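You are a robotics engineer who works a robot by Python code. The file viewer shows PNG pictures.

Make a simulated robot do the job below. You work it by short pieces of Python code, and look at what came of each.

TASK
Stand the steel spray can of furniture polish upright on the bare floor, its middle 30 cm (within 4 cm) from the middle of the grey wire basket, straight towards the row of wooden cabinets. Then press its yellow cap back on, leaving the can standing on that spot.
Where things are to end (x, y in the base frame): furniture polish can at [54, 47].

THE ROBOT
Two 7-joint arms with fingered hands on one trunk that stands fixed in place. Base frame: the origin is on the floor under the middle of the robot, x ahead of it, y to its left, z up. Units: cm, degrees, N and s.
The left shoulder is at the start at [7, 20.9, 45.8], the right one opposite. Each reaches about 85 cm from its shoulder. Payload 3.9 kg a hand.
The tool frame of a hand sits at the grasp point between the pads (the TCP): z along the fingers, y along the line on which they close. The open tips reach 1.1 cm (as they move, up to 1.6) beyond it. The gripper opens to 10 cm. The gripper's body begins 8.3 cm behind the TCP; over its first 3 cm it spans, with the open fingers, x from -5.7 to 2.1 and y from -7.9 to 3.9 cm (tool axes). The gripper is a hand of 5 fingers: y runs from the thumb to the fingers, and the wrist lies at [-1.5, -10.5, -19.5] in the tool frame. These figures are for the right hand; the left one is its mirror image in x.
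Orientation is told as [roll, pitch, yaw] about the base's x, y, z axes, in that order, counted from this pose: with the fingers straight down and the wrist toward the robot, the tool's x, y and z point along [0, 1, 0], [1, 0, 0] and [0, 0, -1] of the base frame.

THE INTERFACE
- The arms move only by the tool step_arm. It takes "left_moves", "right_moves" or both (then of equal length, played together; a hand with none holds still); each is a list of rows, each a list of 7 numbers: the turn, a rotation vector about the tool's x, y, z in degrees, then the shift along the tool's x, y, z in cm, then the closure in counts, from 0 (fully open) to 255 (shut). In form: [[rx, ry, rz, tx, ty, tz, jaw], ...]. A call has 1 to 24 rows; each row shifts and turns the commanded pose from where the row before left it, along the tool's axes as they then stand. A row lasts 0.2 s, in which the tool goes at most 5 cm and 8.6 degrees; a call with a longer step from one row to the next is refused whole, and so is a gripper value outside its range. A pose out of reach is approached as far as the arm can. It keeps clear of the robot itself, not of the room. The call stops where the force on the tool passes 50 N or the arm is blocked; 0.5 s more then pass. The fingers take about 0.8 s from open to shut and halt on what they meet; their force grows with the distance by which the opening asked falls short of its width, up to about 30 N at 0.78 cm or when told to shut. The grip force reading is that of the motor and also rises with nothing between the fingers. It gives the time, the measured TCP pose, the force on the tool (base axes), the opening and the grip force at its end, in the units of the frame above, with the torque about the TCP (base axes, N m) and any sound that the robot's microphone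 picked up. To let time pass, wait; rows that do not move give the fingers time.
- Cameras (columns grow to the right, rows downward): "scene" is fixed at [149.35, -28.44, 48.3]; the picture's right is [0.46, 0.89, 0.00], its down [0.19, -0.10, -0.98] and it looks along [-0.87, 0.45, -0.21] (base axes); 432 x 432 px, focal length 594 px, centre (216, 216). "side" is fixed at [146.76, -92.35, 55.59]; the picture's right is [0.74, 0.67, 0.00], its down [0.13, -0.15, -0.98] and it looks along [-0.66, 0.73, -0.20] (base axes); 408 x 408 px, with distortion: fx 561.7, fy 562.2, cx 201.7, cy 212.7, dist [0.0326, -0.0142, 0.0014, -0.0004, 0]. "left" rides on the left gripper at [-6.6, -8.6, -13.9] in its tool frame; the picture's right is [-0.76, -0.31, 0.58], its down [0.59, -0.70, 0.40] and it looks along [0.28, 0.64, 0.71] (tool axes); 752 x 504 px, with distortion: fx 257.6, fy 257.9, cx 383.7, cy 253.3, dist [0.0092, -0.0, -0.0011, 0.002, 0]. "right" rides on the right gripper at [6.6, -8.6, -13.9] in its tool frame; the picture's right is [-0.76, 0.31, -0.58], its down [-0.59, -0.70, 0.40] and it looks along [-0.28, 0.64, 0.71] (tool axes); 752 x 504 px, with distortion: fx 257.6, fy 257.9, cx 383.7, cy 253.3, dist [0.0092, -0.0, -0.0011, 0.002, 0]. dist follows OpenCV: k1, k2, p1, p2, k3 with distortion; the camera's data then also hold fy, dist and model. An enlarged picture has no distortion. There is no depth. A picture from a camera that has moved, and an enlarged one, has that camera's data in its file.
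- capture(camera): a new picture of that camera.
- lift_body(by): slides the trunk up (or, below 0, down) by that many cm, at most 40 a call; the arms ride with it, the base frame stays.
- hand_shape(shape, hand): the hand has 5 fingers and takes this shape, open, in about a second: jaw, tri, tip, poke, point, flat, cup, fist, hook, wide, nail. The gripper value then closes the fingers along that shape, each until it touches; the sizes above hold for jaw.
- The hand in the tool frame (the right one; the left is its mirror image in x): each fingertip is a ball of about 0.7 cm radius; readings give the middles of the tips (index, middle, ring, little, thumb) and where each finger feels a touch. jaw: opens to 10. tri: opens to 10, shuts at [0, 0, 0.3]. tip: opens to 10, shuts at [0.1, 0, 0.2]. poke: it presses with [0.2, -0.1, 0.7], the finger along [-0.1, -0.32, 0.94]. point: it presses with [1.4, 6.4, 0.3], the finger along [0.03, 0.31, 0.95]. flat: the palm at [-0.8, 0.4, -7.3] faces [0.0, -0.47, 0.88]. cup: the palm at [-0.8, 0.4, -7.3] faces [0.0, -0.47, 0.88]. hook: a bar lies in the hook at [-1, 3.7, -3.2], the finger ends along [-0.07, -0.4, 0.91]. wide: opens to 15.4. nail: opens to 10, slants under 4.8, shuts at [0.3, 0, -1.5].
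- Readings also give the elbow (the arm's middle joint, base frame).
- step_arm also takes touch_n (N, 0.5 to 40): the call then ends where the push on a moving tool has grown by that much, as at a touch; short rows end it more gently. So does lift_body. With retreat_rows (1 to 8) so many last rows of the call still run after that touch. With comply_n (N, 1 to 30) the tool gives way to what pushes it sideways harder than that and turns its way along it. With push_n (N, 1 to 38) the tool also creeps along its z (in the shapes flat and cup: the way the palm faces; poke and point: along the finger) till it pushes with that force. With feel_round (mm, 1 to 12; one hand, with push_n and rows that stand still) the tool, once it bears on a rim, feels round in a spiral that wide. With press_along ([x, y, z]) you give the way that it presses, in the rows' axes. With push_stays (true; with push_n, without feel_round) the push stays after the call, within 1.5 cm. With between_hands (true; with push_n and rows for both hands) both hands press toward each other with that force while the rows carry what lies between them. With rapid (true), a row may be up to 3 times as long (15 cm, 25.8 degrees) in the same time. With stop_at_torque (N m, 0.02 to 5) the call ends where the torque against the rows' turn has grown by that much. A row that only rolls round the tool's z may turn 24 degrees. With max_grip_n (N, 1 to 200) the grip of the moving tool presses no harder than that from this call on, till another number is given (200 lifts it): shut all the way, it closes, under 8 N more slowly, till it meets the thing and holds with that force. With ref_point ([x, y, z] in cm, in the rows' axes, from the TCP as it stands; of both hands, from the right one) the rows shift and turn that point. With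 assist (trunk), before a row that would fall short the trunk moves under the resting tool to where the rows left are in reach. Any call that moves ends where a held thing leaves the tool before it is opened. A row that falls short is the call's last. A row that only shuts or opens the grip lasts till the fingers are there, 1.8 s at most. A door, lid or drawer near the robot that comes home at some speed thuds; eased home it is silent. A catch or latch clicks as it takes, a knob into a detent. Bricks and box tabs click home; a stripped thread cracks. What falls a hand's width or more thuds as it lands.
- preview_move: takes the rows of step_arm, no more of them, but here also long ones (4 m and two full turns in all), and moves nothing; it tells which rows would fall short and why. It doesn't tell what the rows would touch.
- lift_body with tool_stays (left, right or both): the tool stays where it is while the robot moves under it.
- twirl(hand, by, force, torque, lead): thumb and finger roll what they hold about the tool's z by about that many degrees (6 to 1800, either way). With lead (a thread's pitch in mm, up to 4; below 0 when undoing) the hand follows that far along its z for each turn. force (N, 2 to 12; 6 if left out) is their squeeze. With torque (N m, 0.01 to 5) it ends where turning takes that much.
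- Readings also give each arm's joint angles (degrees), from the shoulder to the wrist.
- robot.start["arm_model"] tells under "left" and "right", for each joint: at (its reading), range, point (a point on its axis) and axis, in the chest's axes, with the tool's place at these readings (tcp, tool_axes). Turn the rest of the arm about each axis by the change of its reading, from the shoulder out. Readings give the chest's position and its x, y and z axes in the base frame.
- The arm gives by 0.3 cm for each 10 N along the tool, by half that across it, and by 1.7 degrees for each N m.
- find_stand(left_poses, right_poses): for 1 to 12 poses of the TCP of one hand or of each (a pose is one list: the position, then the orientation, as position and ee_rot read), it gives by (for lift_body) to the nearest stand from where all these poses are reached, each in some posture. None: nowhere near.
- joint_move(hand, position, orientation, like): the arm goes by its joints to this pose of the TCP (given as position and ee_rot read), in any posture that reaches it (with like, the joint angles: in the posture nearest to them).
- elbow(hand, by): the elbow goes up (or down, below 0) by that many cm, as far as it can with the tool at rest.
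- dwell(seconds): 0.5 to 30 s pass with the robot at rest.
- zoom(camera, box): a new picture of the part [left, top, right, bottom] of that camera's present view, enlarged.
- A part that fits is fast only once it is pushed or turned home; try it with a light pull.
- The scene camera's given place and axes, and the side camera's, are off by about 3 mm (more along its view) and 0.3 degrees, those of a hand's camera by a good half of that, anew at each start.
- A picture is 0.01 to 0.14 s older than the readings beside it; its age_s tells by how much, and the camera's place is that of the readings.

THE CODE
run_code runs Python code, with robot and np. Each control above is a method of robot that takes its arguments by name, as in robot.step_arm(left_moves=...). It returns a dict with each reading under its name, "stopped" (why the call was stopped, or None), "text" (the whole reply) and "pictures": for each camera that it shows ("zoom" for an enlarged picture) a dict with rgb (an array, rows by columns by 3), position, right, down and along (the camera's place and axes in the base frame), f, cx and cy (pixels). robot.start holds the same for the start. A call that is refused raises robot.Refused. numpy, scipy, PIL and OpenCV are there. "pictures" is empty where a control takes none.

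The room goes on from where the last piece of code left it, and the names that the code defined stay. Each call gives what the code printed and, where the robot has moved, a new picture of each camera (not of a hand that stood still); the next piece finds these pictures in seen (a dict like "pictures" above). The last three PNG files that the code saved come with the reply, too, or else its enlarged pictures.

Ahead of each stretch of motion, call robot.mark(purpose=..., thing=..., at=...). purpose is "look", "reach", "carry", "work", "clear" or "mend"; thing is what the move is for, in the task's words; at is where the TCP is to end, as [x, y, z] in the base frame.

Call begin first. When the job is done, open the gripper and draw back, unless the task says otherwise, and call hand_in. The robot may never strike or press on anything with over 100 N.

Request:
begin()

```text
The code runs in /workdir/runs/start0.
clock: 0.0
left_position: [41.29, 46.24, 35.67]
left_ee_rot: [0.1, -0.1, 22.3]
left_contact_force: [-0.3, -0.2, 0.5]
left_torque: [0.0, -0.06, -0.02]
left_grip_width: 9.98
left_finger_force: 0.1
left_shape: jaw
left_fingertips: [[-0.65, 5.56, -0.04], [1.13, 5.63, 0.39], [2.88, 5.87, -0.04], [4.33, 5.42, -2.14], [-0.04, -5.76, 0.31]]
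left_joint angles: [159.2, -12.7, -53.7, 125.2, -116.2, 43.6, 90.0]
left_elbow: [18.7, 16.78, 71.96]
right_position: [56.65, 0.04, 37.45]
right_ee_rot: [0.0, 0.0, 22.3]
right_contact_force: [-0.2, -0.2, -0.8]
right_torque: [-0.01, 0.0, 0.0]
right_grip_width: 9.99
right_finger_force: 0.1
right_shape: jaw
right_fingertips: [[0.67, 5.59, 0.03], [-1.1, 5.69, 0.4], [-2.77, 5.7, -0.03], [-4.32, 5.28, -2.15], [0.04, -5.84, 0.25]]
right_joint angles: [140.2, 23.1, 49.3, 100.4, 94.1, 48.9, -146.7]
right_elbow: [26.02, -29.91, 65.6]
trunk travel left (down, up): [-10.0, 74.0]
chest position: [-0.05, -0.05, 45.87]
chest axes: [[1.0, 0.0, 0.0], [0.0, 1.0, 0.0], [0.0, 0.0, 1.0]]
at 0 s; pictures: scene, right, left, side
```

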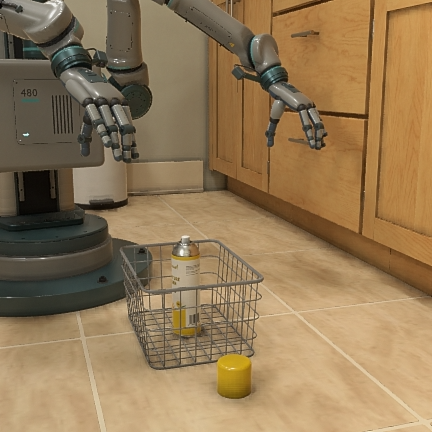

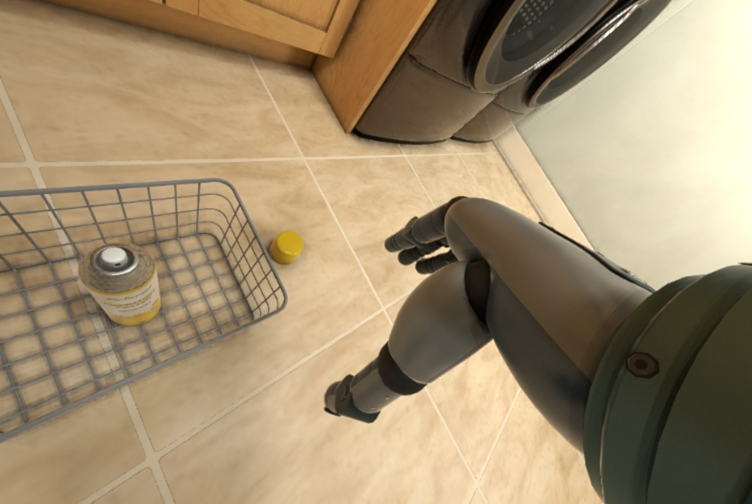

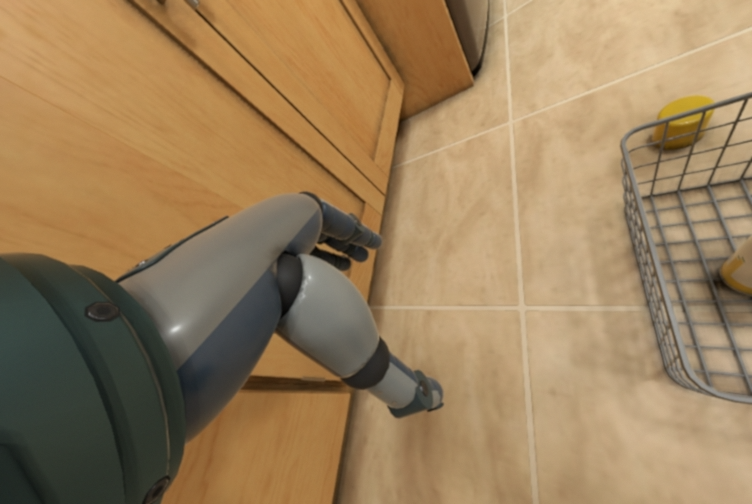

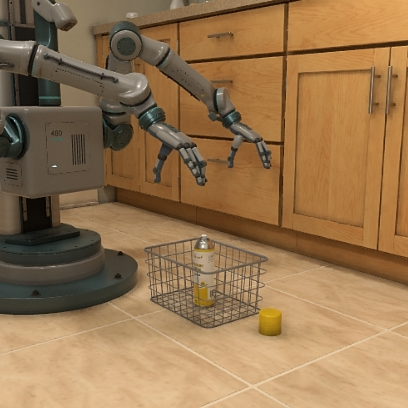

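```python
from PIL import Image
print(robot.start.keys())
for k,v in robot.start['pictures'].items():
    print(k,{a:b for a,b in v.items() if a!='rgb'})
print(robot.start['arm_model'])
z1=robot.zoom(camera='scene',box=[110,220,290,400])
z2=robot.zoom(camera='side',box=[135,210,295,370])
z3=robot.zoom(camera='right',box=[50,170,330,380])
for z in (z1,z2,z3):
    print({a:b for a,b in z['pictures']['zoom'].items() if a!='rgb'},z['pictures']['zoom']['rgb'].shape)
```

```text
dict_keys(['stopped', 'text', 'clock', 'left_position', 'left_ee_rot', 'left_contact_force', 'left_torque', 'left_grip_width', 'left_finger_force', 'left_shape', 'left_fingertips', 'left_joint angles', 'left_elbow', 'right_position', 'right_ee_rot', 'right_contact_force', 'right_torque', 'right_grip_width', 'right_finger_force', 'right_shape', 'right_fingertips', 'right_joint angles', 'right_elbow', 'trunk travel left (down, up)', 'chest position', 'chest axes', 'pictures', 'arm_model'])
scene {'position': array([149.35, -28.44,  48.3 ]), 'right': array([0.4581, 0.8889, 0.    ]), 'down': array([ 0.1904, -0.0981, -0.9768]), 'along': array([-0.8683,  0.4475, -0.2141]), 'f': 593.5, 'cx': 216.0, 'cy': 216.0, 'age_s': 0.113}
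right {'position': array([46.27,  2.82, 51.44]), 'right': array([ 0.5707, -0.5835,  0.5778]), 'down': array([-0.4272, -0.8119, -0.398 ]), 'along': array([ 0.7013, -0.0198, -0.7126]), 'f': 257.6, 'cx': 383.7, 'cy': 253.3, 'fy': 257.9, 'dist': array([ 0.0092, -0.    , -0.0011,  0.002 ,  0.    ]), 'model': 'radial', 'age_s': 0.11}
left {'position': array([35.68, 36.92, 49.59]), 'right': array([ 0.0033, -0.8177, -0.5756]), 'down': array([-0.8737,  0.2777, -0.3996]), 'along': array([ 0.4866,  0.5042, -0.7134]), 'f': 257.6, 'cx': 383.7, 'cy': 253.3, 'fy': 257.9, 'dist': array([ 0.0092, -0.    , -0.0011,  0.002 ,  0.    ]), 'model': 'radial', 'age_s': 0.127}
side {'position': array([146.76, -92.35,  55.59]), 'right': array([0.7417, 0.6707, 0.    ]), 'down': array([ 0.1348, -0.1491, -0.9796]), 'along': array([-0.657 ,  0.7266, -0.201 ]), 'f': 561.7, 'cx': 201.7, 'cy': 212.7, 'fy': 562.2, 'dist': array([ 0.0326, -0.0142,  0.0014, -0.0004,  0.    ]), 'model': 'radial', 'age_s': 0.121}
{'left': {'at': [159.16, -12.67, -53.71, 125.22, -116.15, 43.56, 89.95], 'range': [[-66.0, 170.0], [-23.0, 147.0], [-147.0, 147.0], [2.0, 144.0], [-164.0, 164.0], [-164.0, 164.0], [-172.0, 172.0]], 'point': [[7.0, 13.95, 0.0], [7.0, 20.87, 0.0], [10.0, 18.98, 7.88], [18.83, 16.89, 26.14], [23.99, 25.99, 22.2], [30.93, 43.61, 9.31], [34.0, 44.86, 4.92]], 'axis': [[0.0, -1.0, 0.0], [-0.9346, 0.0, 0.3557], [-0.3471, 0.2194, -0.9118], [-0.7072, 0.5774, 0.4081], [-0.3031, -0.769, 0.5628], [-0.918, -0.3775, -0.1214], [-0.5568, -0.2278, 0.7988]], 'slides': [False, False, False, False, False, False, False], 'tcp': [41.24, 46.2, -10.19], 'tool_axes': [[-0.3796, 0.9252, -0.0007], [0.9252, 0.3796, -0.0003], [0.0, -0.0008, -1.0]]}, 'right': {'at': [140.17, 23.07, 49.29, 100.39, 94.1, 48.91, -146.72], 'range': [[-66.0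, 170.0], [-23.0, 147.0], [-147.0, 147.0], [2.0, 144.0], [-164.0, 164.0], [-164.0, 164.0], [-172.0, 172.0]], 'point': [[7.0, -13.95, 0.0], [7.0, -20.87, 0.0], [12.09, -24.26, 6.11], [26.03, -30.09, 19.79], [34.3, -22.71, 18.37], [47.44, -5.37, 11.18], [50.5, -4.12, 6.79]], 'axis': [[0.0, -1.0, 0.0], [0.7679, 0.0, -0.6405], [0.5893, -0.3918, 0.7065], [-0.4184, 0.6001, 0.6818], [0.5735, 0.7566, -0.314], [-0.3474, 0.6399, -0.6855], [0.5569, 0.2285, -0.7985]], 'slides': [False, False, False, False, False, False, False], 'tcp': [56.61, 0.01, -8.32], 'tool_axes': [[-0.3797, 0.9251, -0.0001], [0.9251, 0.3797, 0.0002], [0.0002, 0.0, -1.0]]}}
{'position': array([149.35, -28.44,  48.3 ]), 'right': array([0.4581, 0.8889, 0.    ]), 'down': array([ 0.1904, -0.0981, -0.9768]), 'along': array([-0.8683,  0.4475, -0.2141]), 'f': 1424.3, 'cx': 254.4, 'cy': -9.6, 'age_s': 0.113} (432, 432, 3)
{'position': array([146.76, -92.35,  55.59]), 'right': array([0.7417, 0.6707, 0.    ]), 'down': array([ 0.1348, -0.1491, -0.9796]), 'along': array([-0.657 ,  0.7266, -0.201 ]), 'f': 1432.7, 'cx': 170.0, 'cy': 7.7, 'age_s': 0.121} (408, 408, 3)
{'position': array([46.27,  2.82, 51.44]), 'right': array([ 0.5707, -0.5835,  0.5778]), 'down': array([-0.4272, -0.8119, -0.398 ]), 'along': array([ 0.7013, -0.0198, -0.7126]), 'f': 618.6, 'cx': 838.2, 'cy': 199.4, 'age_s': 0.11} (503, 752, 3)
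at 0 s; pictures: 002_zoom.png, 003_zoom.png, 004_zoom.png
```

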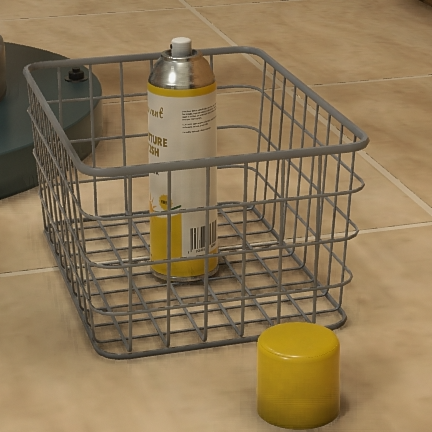

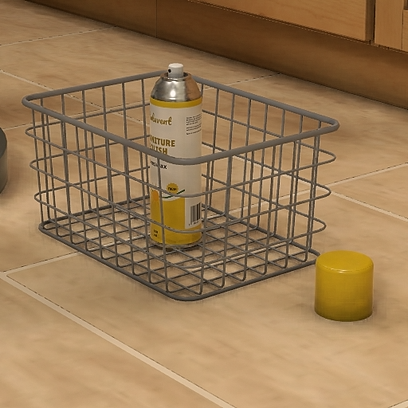

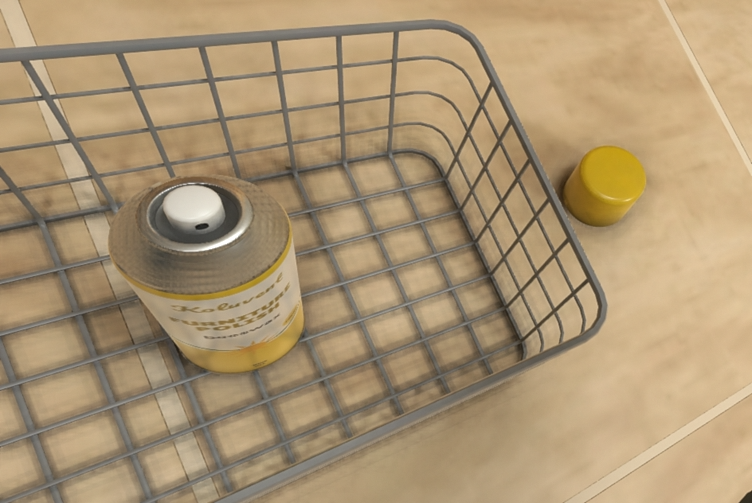

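```python
import cv2
Z={}
Z['a']=z1['pictures']['zoom'];Z['b']=z2['pictures']['zoom'];Z['c']=z3['pictures']['zoom']
def zz(name,cam,box):
    Z[name]=robot.zoom(camera=cam,box=box)['pictures']['zoom']
    return Z[name]
def ray(c,u,v):
    if 'dist' in c:
        K=np.array([[c['f'],0,c['cx']],[0,c.get('fy',c['f']),c['cy']],[0,0,1.]])
        x,y=cv2.undistortPoints(np.array([[[u,v]]],float),K,np.array(c['dist']))[0,0]
    else:
        x,y=(u-c['cx'])/c['f'],(v-c['cy'])/c['f']
    d=np.array(c['right'])*x+np.array(c['down'])*y+np.array(c['along'])
    return np.array(c['position']),d/np.linalg.norm(d)
def onz(c,u,v,z=0):
    p,d=ray(c,u,v);return p+d*(z-p[2])/d[2]
def tri(*obs):
    A=np.zeros((3,3));b=np.zeros(3);rs=[]
    for c,u,v in obs:
        p,d=ray(c,u,v);M=np.eye(3)-np.outer(d,d);A+=M;b+=M@p;rs.append((p,M))
    x=np.linalg.solve(A,b)
    return x.round(2),[round(float(np.linalg.norm(M@(x-p))),2) for p,M in rs]
def proj(c,P):
    P=np.atleast_2d(P)-np.array(c['position'])
    Q=np.stack([P@c['right'],P@c['down'],P@c['along']],1)
    if 'dist' in c:
        K=np.array([[c['f'],0,c['cx']],[0,c.get('fy',c['f']),c['cy']],[0,0,1.]])
        return cv2.projectPoints(Q,np.zeros(3),np.zeros(3),K,np.array(c['dist']))[0][:,0]
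    return Q[:,:2]/Q[:,2:]*c['f']+[c['cx'],c['cy']]
def save(name,c,s=2):
    Image.fromarray(c['rgb']).resize((c['rgb'].shape[1]*s,c['rgb'].shape[0]*s),Image.BICUBIC).save(name+'.png')
zz('can_s','scene',[150,228,222,300]);zz('cap_s','scene',[198,340,270,412]);zz('cap_d','side',[236,288,304,356])
for n in('can_s','cap_s','cap_d'):save(n,Z[n])
print('nozzle',tri((Z['a'],181,40),(Z['b'],176,66),(Z['c'],193,203)))
print('cap top',tri((Z['a'],298,339),(Z['b'],344,262),(Z['c'],612,173)))
```

```text
nozzle (array([48.77, 16.86, 19.66]), [0.43, 0.45, 0.04])
cap top (array([72.49, 14.5 ,  4.76]), [0.37, 0.4, 0.09])
at 0 s; pictures: can_s.png, cap_s.png, cap_d.png
```

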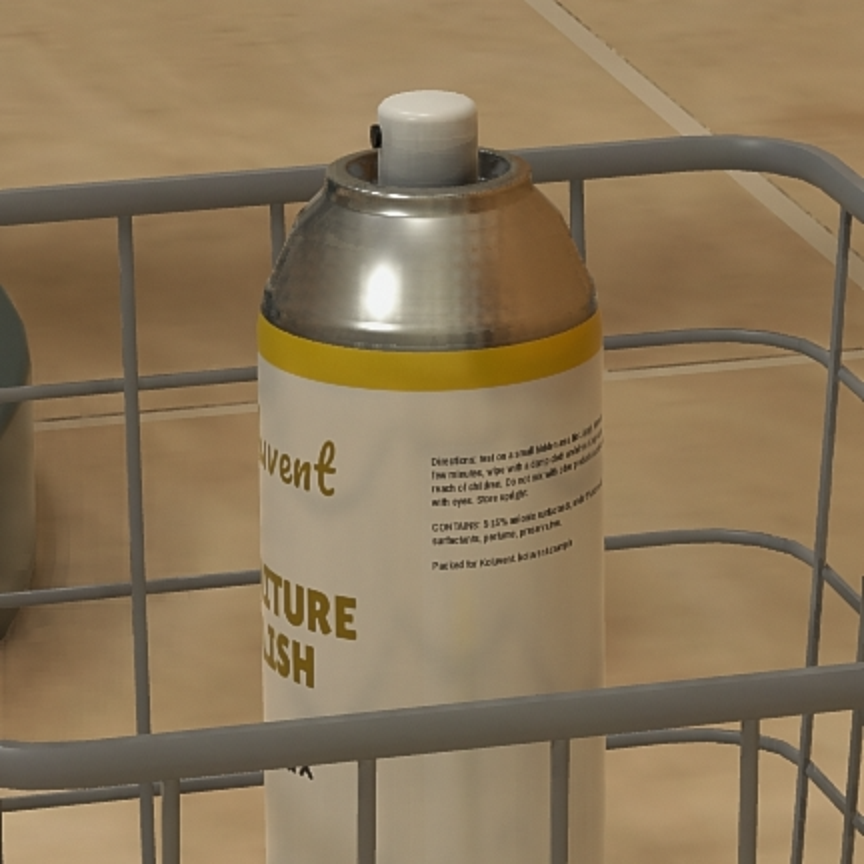

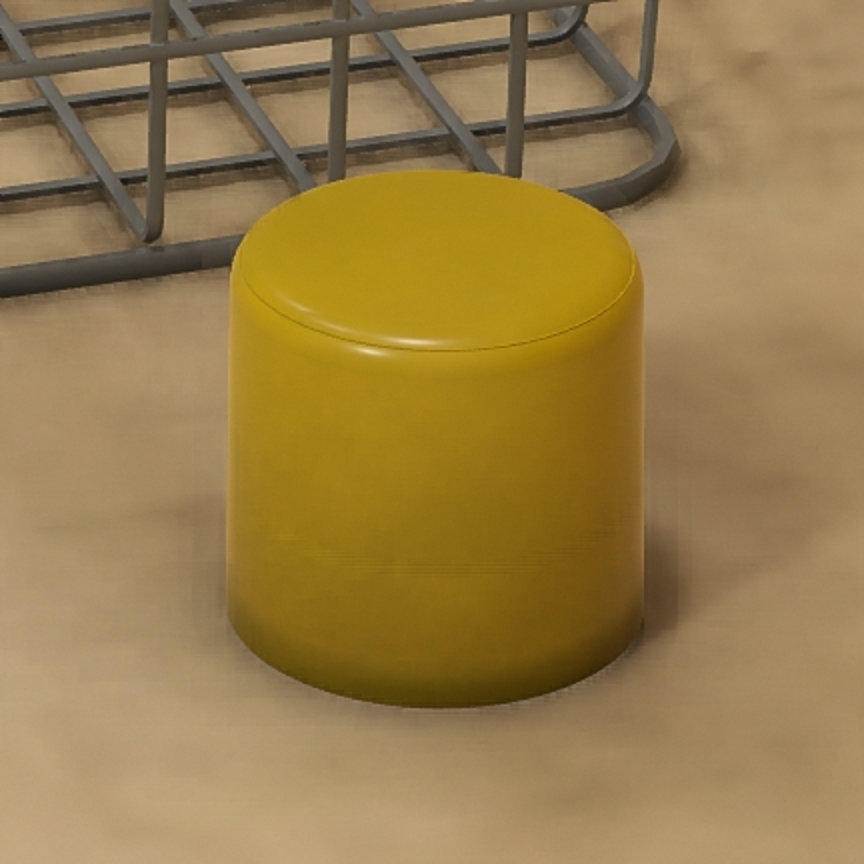

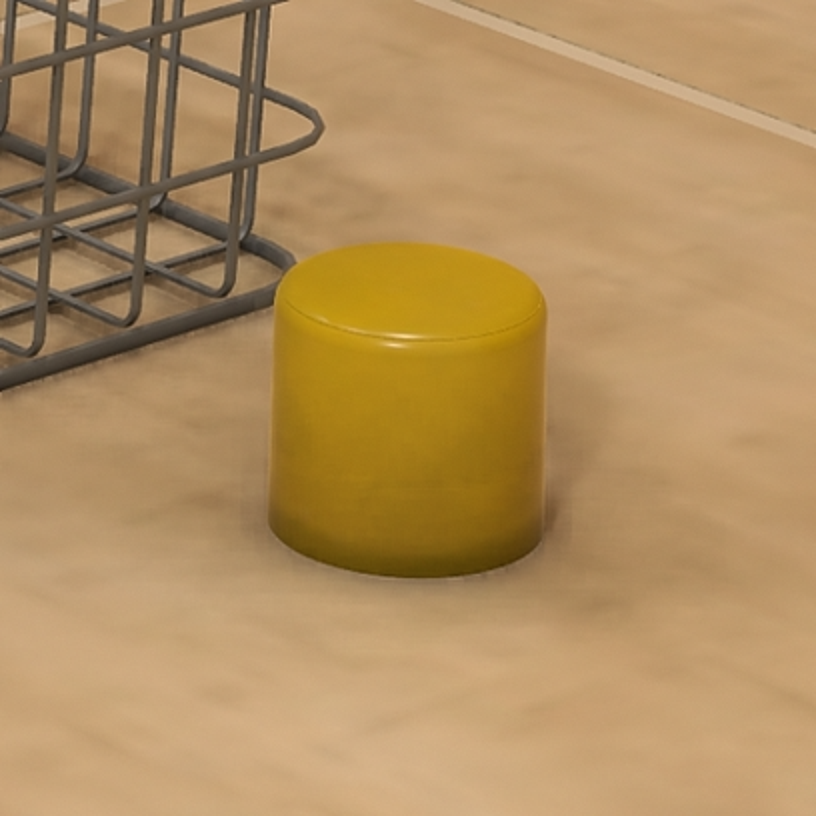

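```python
def depth(c,P): return (np.array(P)-c['position'])@c['along']
print('can dia',345/2*depth(Z['can_s'],[48.8,16.9,15])/Z['can_s']['f'])
print('cap dia',415/2*depth(Z['cap_s'],[72.5,14.5,3])/Z['cap_s']['f'],274/2*depth(Z['cap_d'],[72.5,14.5,3])/Z['cap_d']['f'])
print('cap top',tri((Z['cap_s'],437/2,260/2),(Z['cap_d'],411/2,292/2),(Z['c'],612,173)))
print('cap bottom front',onz(Z['cap_s'],436/2,707/2),onz(Z['cap_d'],407/2,576/2))
print('cap bottom sides',onz(Z['cap_s'],228/2,610/2),onz(Z['cap_s'],645/2,612/2),onz(Z['cap_d'],269/2,517/2),onz(Z['cap_d'],544/2,522/2))
def hz(c,u,v,xy):
    p,d=ray(c,u,v);t=(np.array(xy)-p[:2])@d[:2]/(d[:2]@d[:2]);return (p+t*d).round(2)
for nm,v in(('noz top',103),('cup rim',170),('shoulder',305),('band low',345)):print(nm,hz(Z['can_s'],430/2,v/2,[48.8,16.9]))
print('can bottom',hz(Z['a'],185,270,[48.8,16.9]))
print('cap top h',hz(Z['cap_s'],437/2,260/2,[72.5,14.5]),hz(Z['cap_s'],437/2,611/2,[72.5,14.5]))
# basket rim corners
print(tri((Z['a'],27,68),(Z['b'],24,100)))
print(tri((Z['a'],95,172),(Z['b'],188,162),(Z['c'],603,322)))
print(tri((Z['a'],366,141),(Z['b'],337,125),(Z['c'],462,28)))
print(tri((Z['a'],255,50),(Z['b'],170,72)))
S=robot.start['pictures']
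print('toe',onz(S['scene'],228,190),onz(S['scene'],430,294),onz(S['side'],280,250),onz(S['left'],372,290),onz(S['left'],396,150))
print('target px',proj(S['scene'],[54,47,0]),proj(S['side'],[54,47,0]),proj(S['left'],[54,47,0]),proj(S['right'],[54,47,0]))
print('cab low edge',tri((S['scene'],362,234),(S['side'],281,228)))
print('handle',tri((S['scene'],305,33),(S['side'],220,82)))
```

```text
can dia 5.5579980095206
cap dia 5.573615093240093 5.563850514333145
cap top (array([72.52, 14.52,  4.78]), [0.29, 0.31, 0.05])
cap bottom front [74.77184798 13.25485978  0.        ] [74.80747132 11.42705603  0.        ]
cap bottom sides [71.25744249 11.99015849  0.        ] [73.88542528 16.97201077  0.        ] [71.05746823 11.91599932  0.        ] [ 7.53305002e+01  1.54448525e+01 -7.10542736e-15]
noz top [48.79 16.89 20.12]
cup rim [48.79 16.88 19.02]
shoulder [48.78 16.85 16.78]
band low [48.78 16.85 16.11]
can bottom [48.81 16.92  0.48]
cap top h [72.5  14.49  5.1 ] [ 7.251e+01  1.452e+01 -4.000e-02]
(array([33.87,  8.78, 14.78]), [0.36, 0.36])
(array([61.06,  4.56, 14.51]), [0.39, 0.4, 0.3])
(array([64.43, 24.42, 14.66]), [0.46, 0.47, 0.06])
(array([36.12, 29.97, 14.35]), [0.38, 0.38])
toe [-9.52053429e+01  1.04010600e+02 -7.10542736e-15] [53.71620792 78.05639248  0.        ] [32.87369527 77.01774092  0.        ] [59.8089091  75.63442444  0.        ] [107.00007221  67.1853327    0.        ]
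target px [[325.34665085 317.13986906]] [[281.70318942 281.48659335]] [[490.35910565 287.8753638 ]] [[ 61.32531229 134.3490626 ]]
cab low edge (array([37.1 , 70.86, 10.96]), [0.82, 0.82])
handle (array([ 7.04, 72.66, 61.95]), [0.79, 0.79])
at 0 s; pictures: none, as the robot has not moved
```

```python
from scipy.spatial.transform import Rotation as Rot, Slerp
from scipy.interpolate import PchipInterpolator
R0=np.array([[0,1,0],[1,0,0],[0,0,-1.]]).T
def RR(rpy): return Rot.from_euler('xyz',rpy,degrees=True).as_matrix()@R0
st=dict(robot.start)
def pose(h='left'): return np.array(st[h+'_position'],float),RR(st[h+'_ee_rot'])
def rows_from(P,Rs,J,h='left',start=None):
    p,R=start or pose(h);out=[]
    for q,Q,j in zip(P,Rs,J):
        out.append([*Rot.from_matrix(R.T@Q).as_rotvec(degrees=True),*(R.T@(np.array(q)-p)),j]);p,R=np.array(q,float),Q
    return [[float(x) for x in r] for r in out]
def prev(way,h='left'):
    r=rows_from([w[0] for w in way],[RR(w[1]) for w in way],[0]*len(way),h)
    return robot.preview_move(**{h+'_moves':r})['text']
print(prev([([48.8,16.9,25],[0,0,-10]),([48.8,16.9,15],[0,0,-10]),([48.8,16.9,32],[0,0,-10]),([54,47,32],[0,0,15]),([54,47,14.5],[0,0,15]),([54,47,26],[0,0,15]),([72.5,14.5,22],[0,0,-5]),([72.5,14.5,3],[0,0,-5])]))
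print(robot.find_stand(left_poses=[[48.8,16.9,15,0,0,-10],[48.8,16.9,32,0,0,-10],[54,47,14.5,0,0,15],[72.5,14.5,3,0,0,-5]])['text'])
print(robot.find_stand(right_poses=[[54,47,19,0,0,55],[72.5,14.5,3,0,0,25]])['text'])
```

```text
every row is in reach
left fingertips at the last pose, as now bent (base frame): [[77.8, 13.3, 3.0], [78.2, 15.0, 2.6], [78.4, 16.7, 3.0], [78.2, 18.2, 5.1], [66.6, 14.9, 2.8]]
by: -10.0
by: None
at 0 s; pictures: scene, side
```

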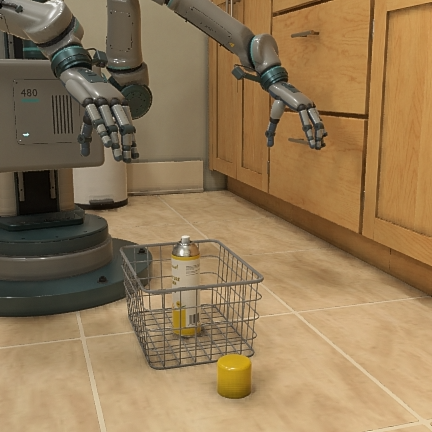

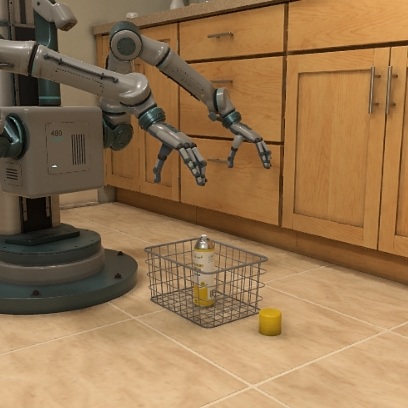

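```python
from PIL import ImageDraw
zz('hand','side',[195,80,290,175]);zz('handr','side',[105,85,215,195]);zz('hs','scene',[222,40,337,155])
def overlay(name,c,h,x0=0,s=2):
    im=Image.fromarray(c['rgb']).resize((c['rgb'].shape[1]*s,c['rgb'].shape[0]*s),Image.BICUBIC);d=ImageDraw.Draw(im)
    p,R=pose(h)
    for y in range(-20,9,4):
        for z in range(-24,1,4):
            u,v=proj(c,p+R@[x0,y,z])[0]*s
            d.ellipse([u-2,v-2,u+2,v+2],fill='red');d.text((u+3,v),f'{y},{z}',fill='blue')
    im.save(name+'.png')
overlay('h1',Z['hand'],'left');overlay('h2',Z['handr'],'right');save('h3',Z['hs'])
for c,pts in ((Z['a'],[(160,165),(240,158),(320,149)]),(Z['b'],[(230,152),(270,143),(310,133)]),(Z['c'],[(500,90),(540,175),(580,255)])):
    print([onz(c,u,v,14.8).round(1) for u,v in pts])
```

```text
[array([61.5,  9.3, 14.8]), array([62.8, 15. , 14.8]), array([63.6, 21.1, 14.8])]
[array([63.4,  8.3, 14.8]), array([64.4, 13.2, 14.8]), array([65.3, 18.5, 14.8])]
[array([64. , 19.8, 14.8]), array([62.9, 13.8, 14.8]), array([62. ,  8.4, 14.8])]
at 0 s; pictures: h1.png, h2.png, h3.png
```

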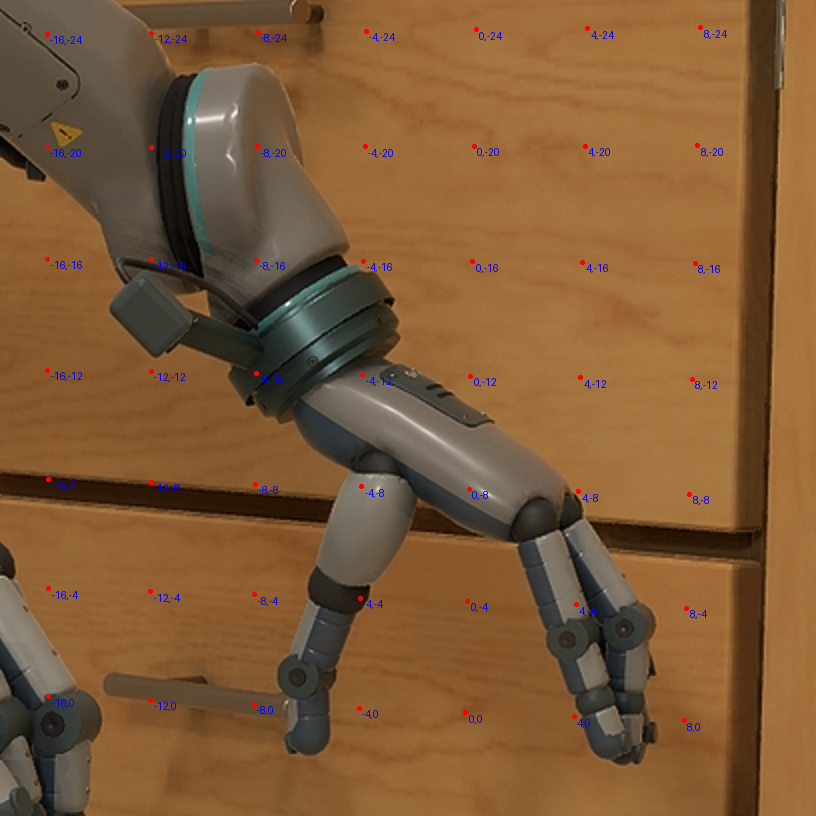

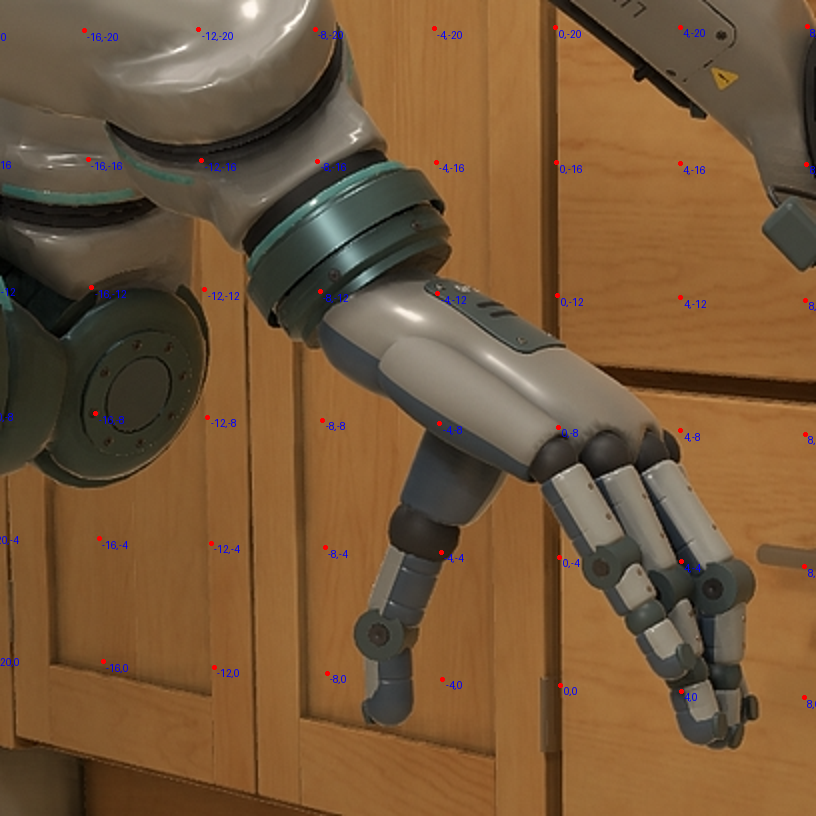

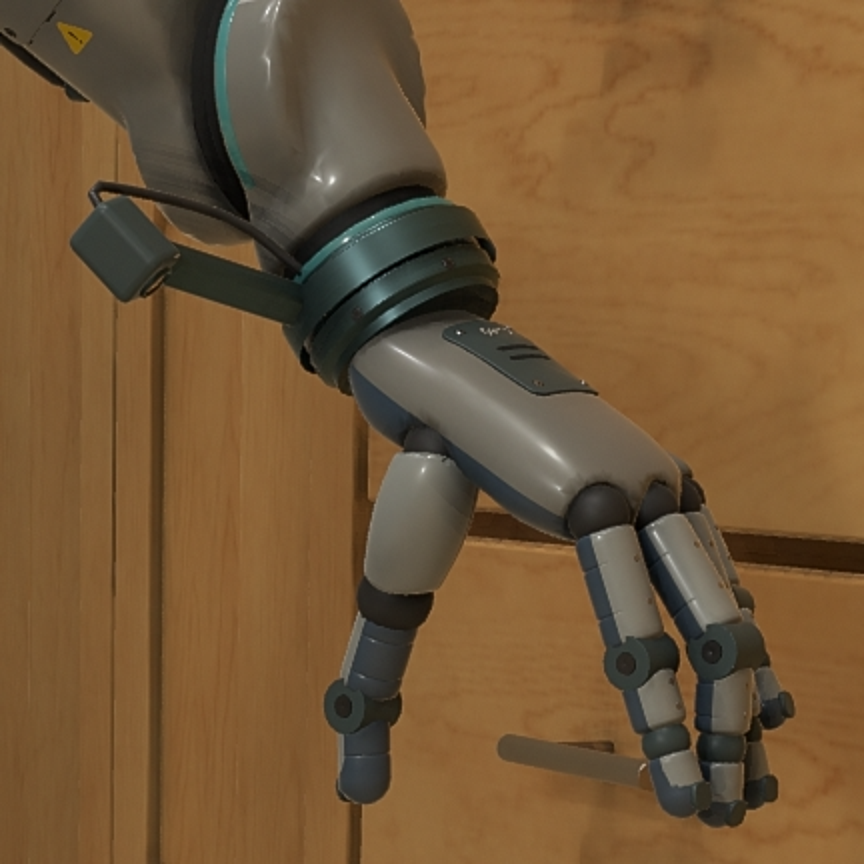

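```python
def upd(r):
    st.update({k:v for k,v in r.items() if k!='pictures'});return r
def show(r,h='left'):
    print('stopped',r['stopped'],{k[len(h)+1:]:v for k,v in r.items() if k.startswith(h+'_')},r.get('chest position'))
def path(way,rpy,jaw,vmax=3.5,wmax=6,h='left',n=None,jaw0=None):
    p,R=pose(h);W=np.array([p]+[np.array(w,float) for w in way])
    s=np.r_[0,np.cumsum(np.linalg.norm(np.diff(W,axis=0),axis=1))]
    f=PchipInterpolator(s,W);ss=np.linspace(0,s[-1],400);Q=f(ss)
    L=np.r_[0,np.cumsum(np.linalg.norm(np.diff(Q,axis=0),axis=1))]
    R1=RR(rpy);ang=np.degrees(Rot.from_matrix(R.T@R1).magnitude())
    n=n or int(np.ceil(max(L[-1]/vmax,ang/wmax)))+3
    v=np.array([min(1,(i+.7)/3,(n-i-.3)/3) for i in range(n)]);u=np.cumsum(v)/v.sum();u=np.clip(u,0,1)
    P=[f(np.interp(x*L[-1],L,ss)) for x in u]
    Rs=Slerp([0,1],Rot.from_matrix([R,R1]))(u).as_matrix()
    J=[jaw]*n if jaw0 is None else [jaw0+(jaw-jaw0)*x for x in u]
    return rows_from(P,Rs,J,h)
robot.mark(purpose='reach',thing='spray can of furniture polish',at=[48.8,16.7,15.2])
r=upd(robot.hand_shape(shape='tri',hand='left'));show(r)
rows=path([[47.5,24,28.5],[48.8,16.8,24]],[0,0,-10],0)
pv=robot.preview_move(left_moves=rows)['text'];print(len(rows),pv)
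if 'every row is in reach' in pv:
    r=upd(robot.step_arm(left_moves=rows));show(r)
```

```text
stopped None {'position': [41.28, 46.23, 35.67], 'ee_rot': [0.1, -0.1, 22.3], 'contact_force': [0.6, -0.2, 0.4], 'torque': [-0.03, -0.02, -0.01], 'grip_width': 9.98, 'finger_force': 0.0, 'shape': 'tri', 'fingertips': [[-0.78, 5.45, 0.04], [0.9, 5.71, 0.38], [2.34, -1.61, -3.45], [3.54, -1.42, -4.1], [-0.04, -5.76, 0.31]], 'joint angles': [159.2, -12.7, -53.7, 125.2, -116.1, 43.6, 90.0], 'elbow': [18.7, 16.78, 71.96]} [-0.05, -0.05, 45.87]
13 every row is in reach
left fingertips at the last pose, as now bent (base frame): [[54.0, 15.0, 24.1], [54.5, 16.6, 23.7], [47.6, 19.4, 27.6], [48.0, 20.4, 28.2], [43.0, 17.7, 23.8]]
stopped None {'position': [48.75, 16.82, 24.17], 'ee_rot': [-0.3, 0.1, -10.1], 'contact_force': [0.5, -0.2, 0.6], 'torque': [0.02, -0.02, 0.0], 'grip_width': 9.98, 'finger_force': 0.0, 'shape': 'tri', 'fingertips': [[-0.78, 5.45, 0.04], [0.9, 5.71, 0.38], [2.25, -1.75, -4.12], [3.33, -1.67, -4.93], [-0.04, -5.76, 0.31]], 'joint angles': [159.3, -11.4, -1.9, 130.6, -62.5, 19.2, 52.4], 'elbow': [20.0, 15.38, 71.14]} [-0.05, -0.04, 45.84]
at 4 s; pictures: scene, left, side
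```

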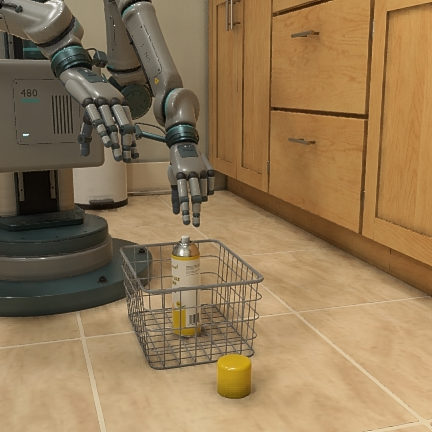

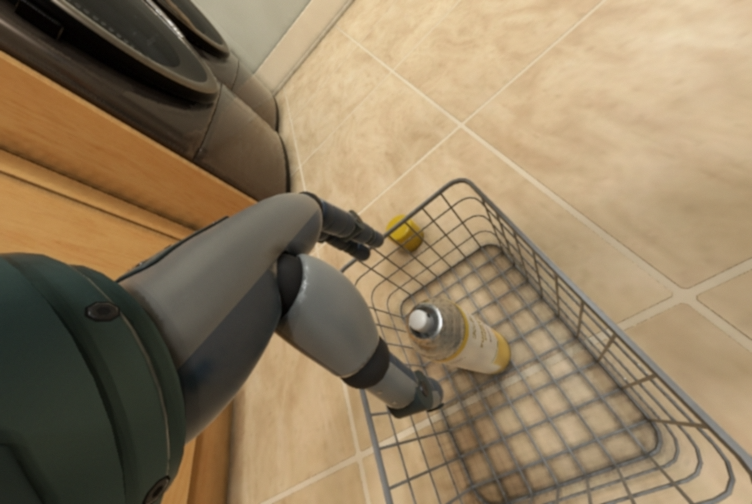

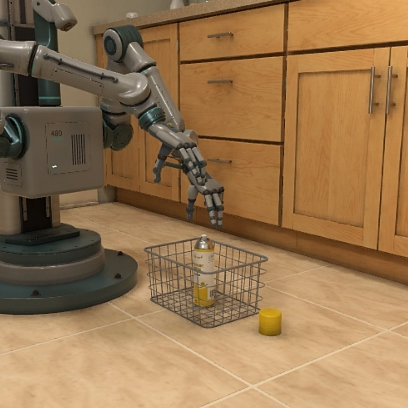

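```python
zz('g1','scene',[135,150,245,260]);zz('g2','side',[160,165,250,255]);zz('g3','left',[300,200,540,400])
save('g1',Z['g1']);save('g2',Z['g2']);save('g3',Z['g3'],1)
print(tri((Z['a'],181,41),(seen['left'],417,319),(Z['c'],193,203)))
```

```text
(array([48.75, 16.82, 20.02]), [0.01, 0.07, 0.07])
at 4 s; pictures: g1.png, g2.png, g3.png
```

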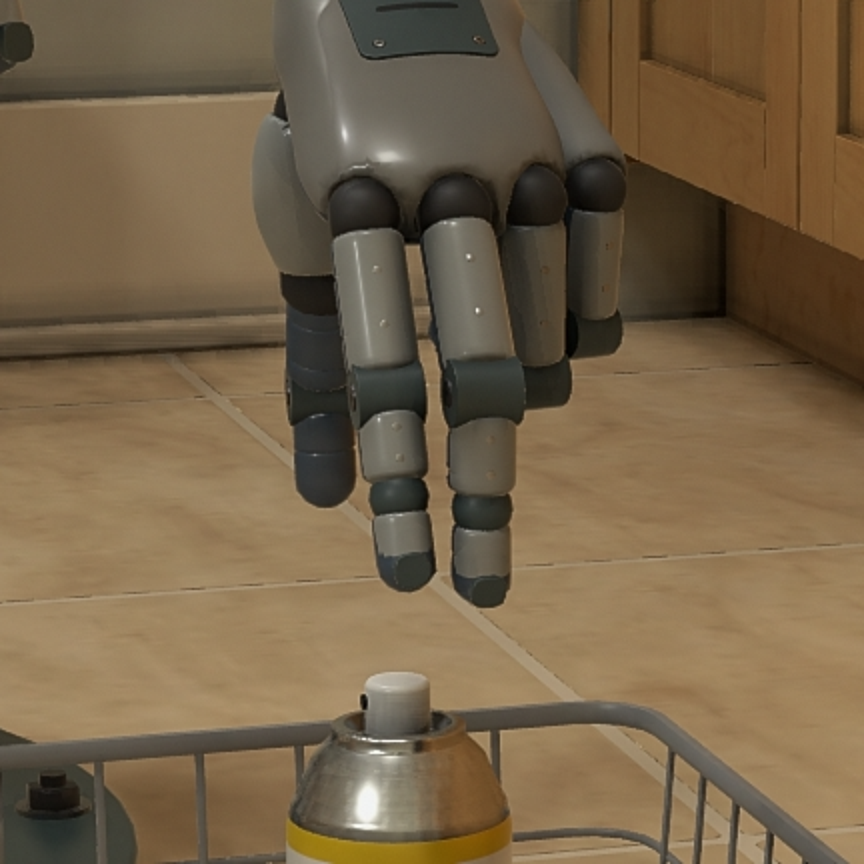

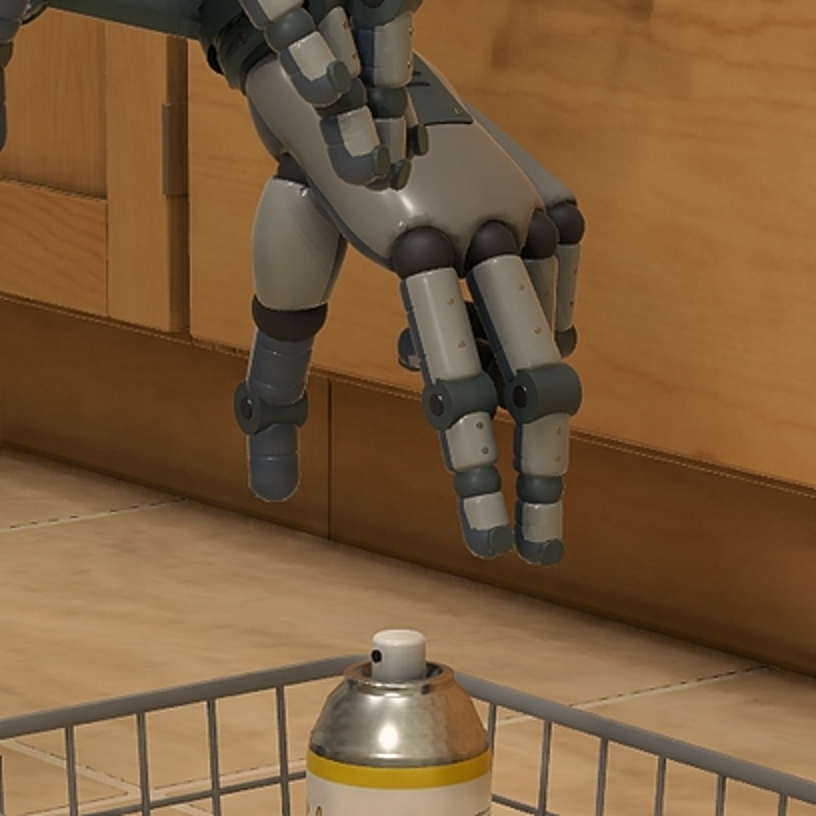

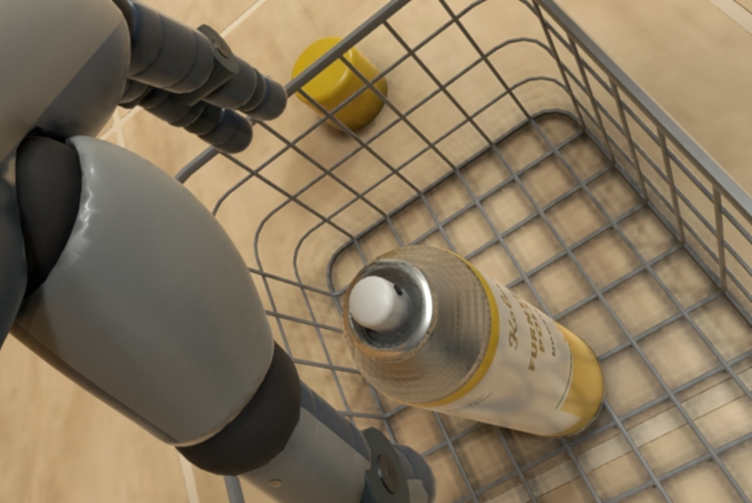

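```python
robot.mark(purpose='reach',thing='spray can of furniture polish',at=[48.72,16.55,15.0])
r=upd(robot.hand_shape(shape='jaw',hand='left'))
rows=path([[48.72,16.55,15.0]],[0,0,-10],55,vmax=2.5,jaw0=0)
r=upd(robot.step_arm(left_moves=rows));show(r)
if not r['stopped']:
    r=upd(robot.step_arm(left_moves=[[0,0,0,0,0,0,255]],max_grip_n=25));show(r);print(r['text'])
zz('g1','scene',[135,180,245,290]);zz('g2','side',[160,195,250,285]);zz('g3','left',[250,170,520,420])
save('g1',Z['g1']);save('g2',Z['g2']);save('g3',Z['g3'],1)
```

```text
stopped None {'position': [48.87, 16.45, 14.81], 'ee_rot': [0.2, 0.0, -10.0], 'contact_force': [0.7, 0.1, 0.0], 'torque': [-0.03, 0.02, -0.02], 'grip_width': 7.94, 'finger_force': 0.2, 'shape': 'jaw', 'fingertips': [[-0.64, 4.6, 0.24], [1.09, 4.63, 0.4], [2.71, 4.74, 0.11], [4.34, 4.52, -1.78], [0.0, -4.64, 0.32]], 'joint angles': [140.8, -15.4, -3.4, 126.6, -36.9, 31.7, 24.2], 'elbow': [26.8, 13.57, 65.2]} [0.14, 0.09, 45.72]
stopped None {'position': [48.83, 16.45, 14.81], 'ee_rot': [0.2, 0.0, -10.0], 'contact_force': [-0.6, -0.1, 0.4], 'mean force': [0.21, -0.13, 0.07], 'torque': [0.01, 0.0, 0.0], 'grip_width': 4.98, 'finger_force': 25.1, 'shape': 'jaw', 'fingertips': [[-0.6, 2.94, 0.39], [1.2, 3.2, 0.39], [2.68, 2.75, 0.13], [4.2, 2.87, -1.22], [-0.06, -3.33, 0.33]], 'touch': [[-0.39, 2.49, 0.4], [0.94, 2.71, 0.44], [2.33, 2.15, 0.09], None, [0.05, -2.81, 0.32]], 'joint angles': [140.8, -15.4, -3.4, 126.7, -37.0, 31.7, 24.3], 'elbow': [26.84, 13.35, 65.36]} [0.14, 0.09, 45.73]
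clock: 8.4
left_position: [48.83, 16.45, 14.81]
left_ee_rot: [0.2, 0.0, -10.0]
left_contact_force: [-0.6, -0.1, 0.4]
left_mean force: [0.21, -0.13, 0.07]
left_torque: [0.01, 0.0, 0.0]
left_grip_width: 4.98
left_finger_force: 25.1
left_shape: jaw
left_fingertips: [[-0.6, 2.94, 0.39], [1.2, 3.2, 0.39], [2.68, 2.75, 0.13], [4.2, 2.87, -1.22], [-0.06, -3.33, 0.33]]
left_touch: [[-0.39, 2.49, 0.4], [0.94, 2.71, 0.44], [2.33, 2.15, 0.09], -, [0.05, -2.81, 0.32]]
left_joint angles: [140.8, -15.4, -3.4, 126.7, -37.0, 31.7, 24.3]
left_elbow: [26.84, 13.35, 65.36]
right_position: [56.65, 0.04, 37.45]
right_ee_rot: [0.0, 0.0, 22.3]
right_contact_force: [0.8, -0.8, 0.3]
right_mean force: [-0.07, -0.1, -0.24]
right_torque: [-0.01, -0.02, 0.04]
right_grip_width: 9.99
right_finger_force: 0.1
right_shape: jaw
right_fingertips: [[0.67, 5.59, 0.03], [-1.1, 5.69, 0.4], [-2.77, 5.7, -0.03], [-4.32, 5.28, -2.15], [0.04, -5.84, 0.25]]
right_joint angles: [140.2, 23.1, 49.3, 100.3, 94.2, 49.0, -146.8]
right_elbow: [26.02, -29.91, 65.6]
left joints allow a turn about the tool's z of: [130.0, 0.0]
trunk travel left (down, up): [-10.0, 74.0]
chest position: [0.14, 0.09, 45.73]
chest axes: [[1.0, 0.0, 0.0], [0.0, 1.0, 0.0], [0.0, 0.0, 1.0]]
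at 8 s; pictures: scene, left, side, g1.png, g2.png, g3.png
```

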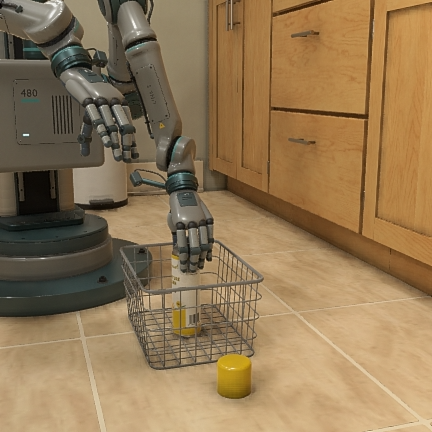

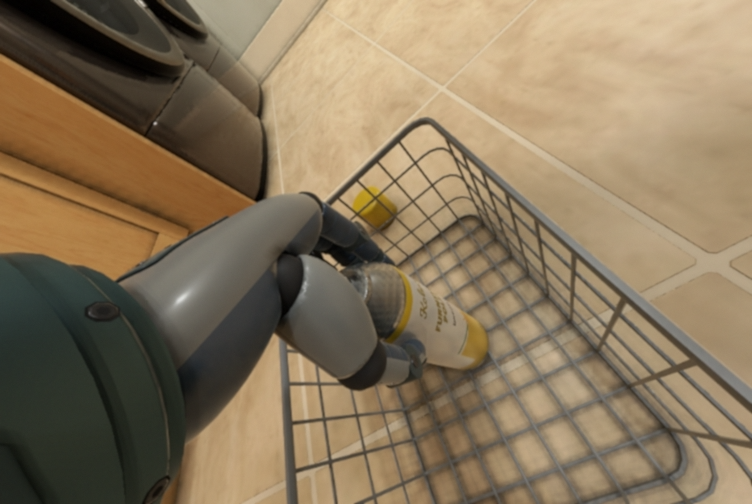

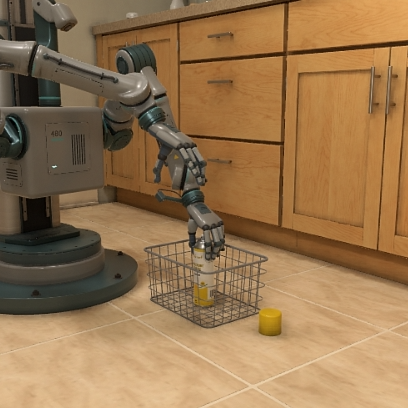

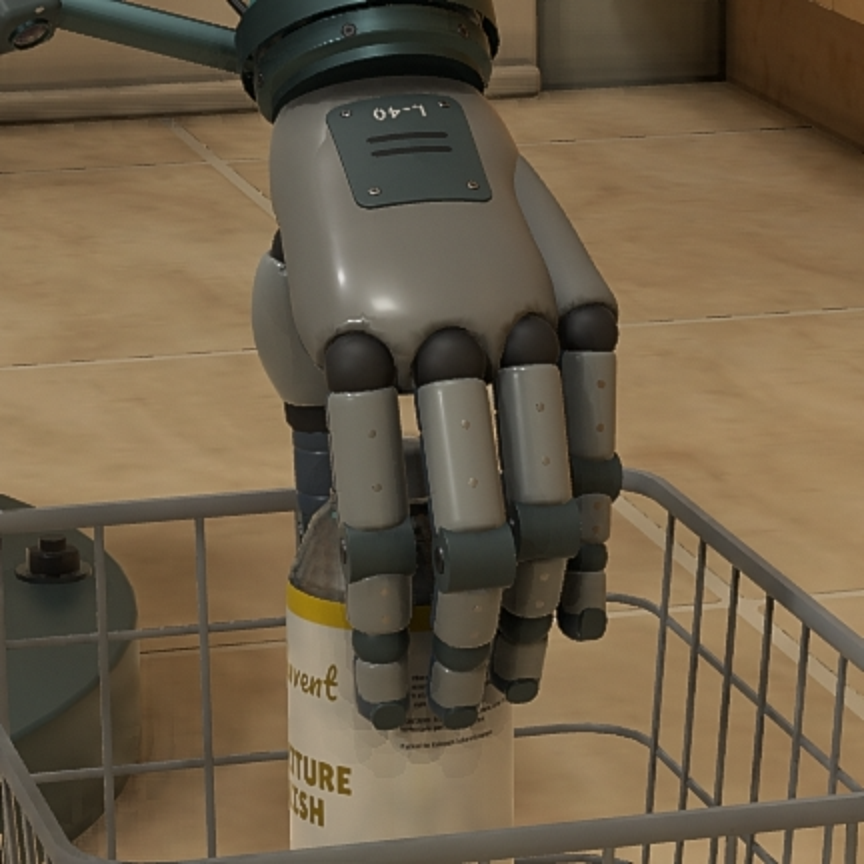

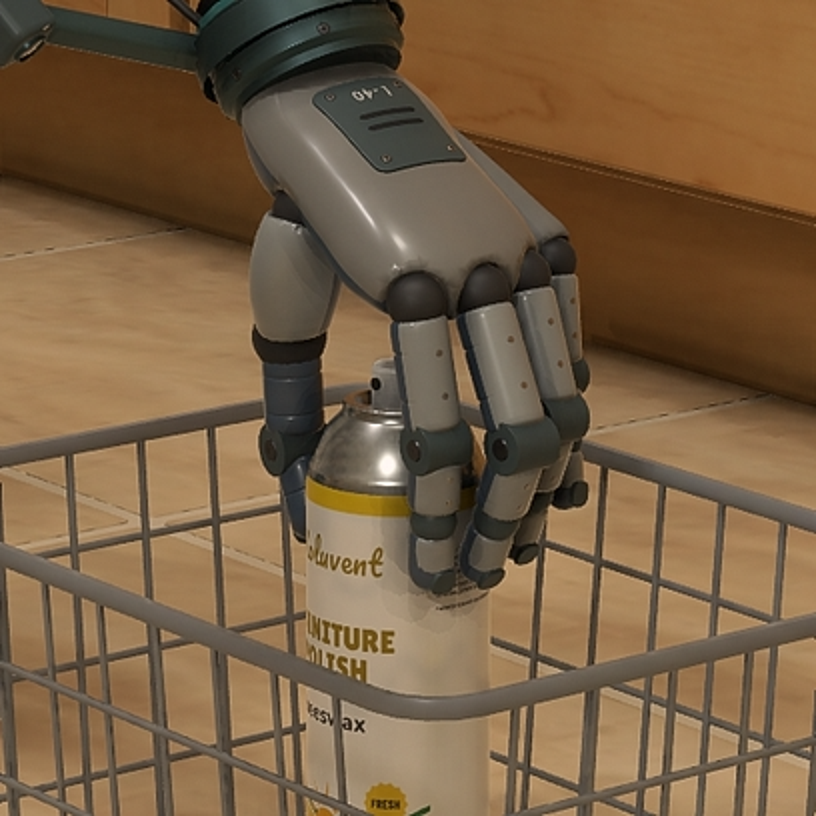

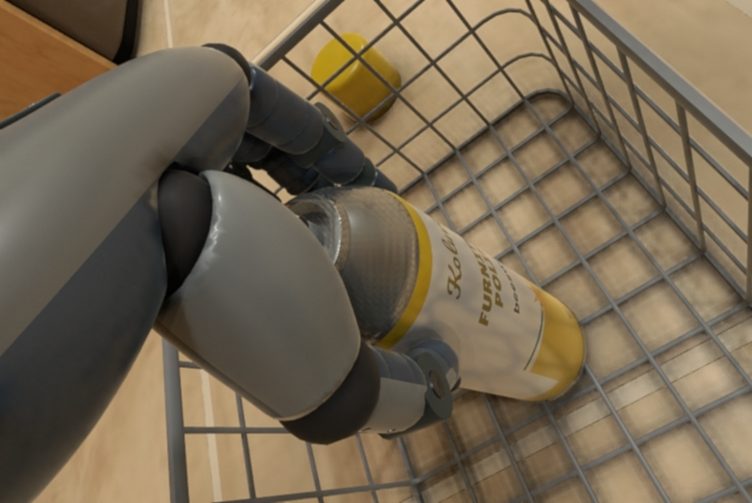

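```python
Rp=RR([0,0,10]);off=np.array([0.55,-0.1,0]);T=np.array([54,46.9,14.3])-Rp@off
robot.mark(purpose='carry',thing='spray can of furniture polish',at=T.round(1).tolist())
rows=path([[48.85,16.6,25],[49.3,19.5,32],[51.6,32,33],[T[0]-.2,T[1]-1.5,25.5],[T[0],T[1],15.8]],[0,0,10],255,vmax=3.0)
pv=robot.preview_move(left_moves=rows)['text'];print(len(rows),pv)
if 'every row is in reach' in pv:
    r=upd(robot.step_arm(left_moves=rows));show(r)
zz('p1','scene',[265,205,395,335]);zz('p2','side',[230,185,340,295])
save('p1',Z['p1']);save('p2',Z['p2'])
```

```text
22 left hand would fall short: row 16 (row 16: joint 1, 7 at its end (1 is at the shoulder); short by 2.0 cm and 0.0 degrees; another posture of the arm reaches the last pose; with assist the robot looks for a place from which the rows are in reach)
left fingertips at the last pose, as now bent (base frame): [[57.1, 46.3, 15.4], [57.0, 48.0, 15.4], [56.3, 49.5, 15.7], [56.2, 51.0, 17.0], [50.8, 45.7, 15.5]]
at 8 s; pictures: scene, side, p1.png, p2.png
```

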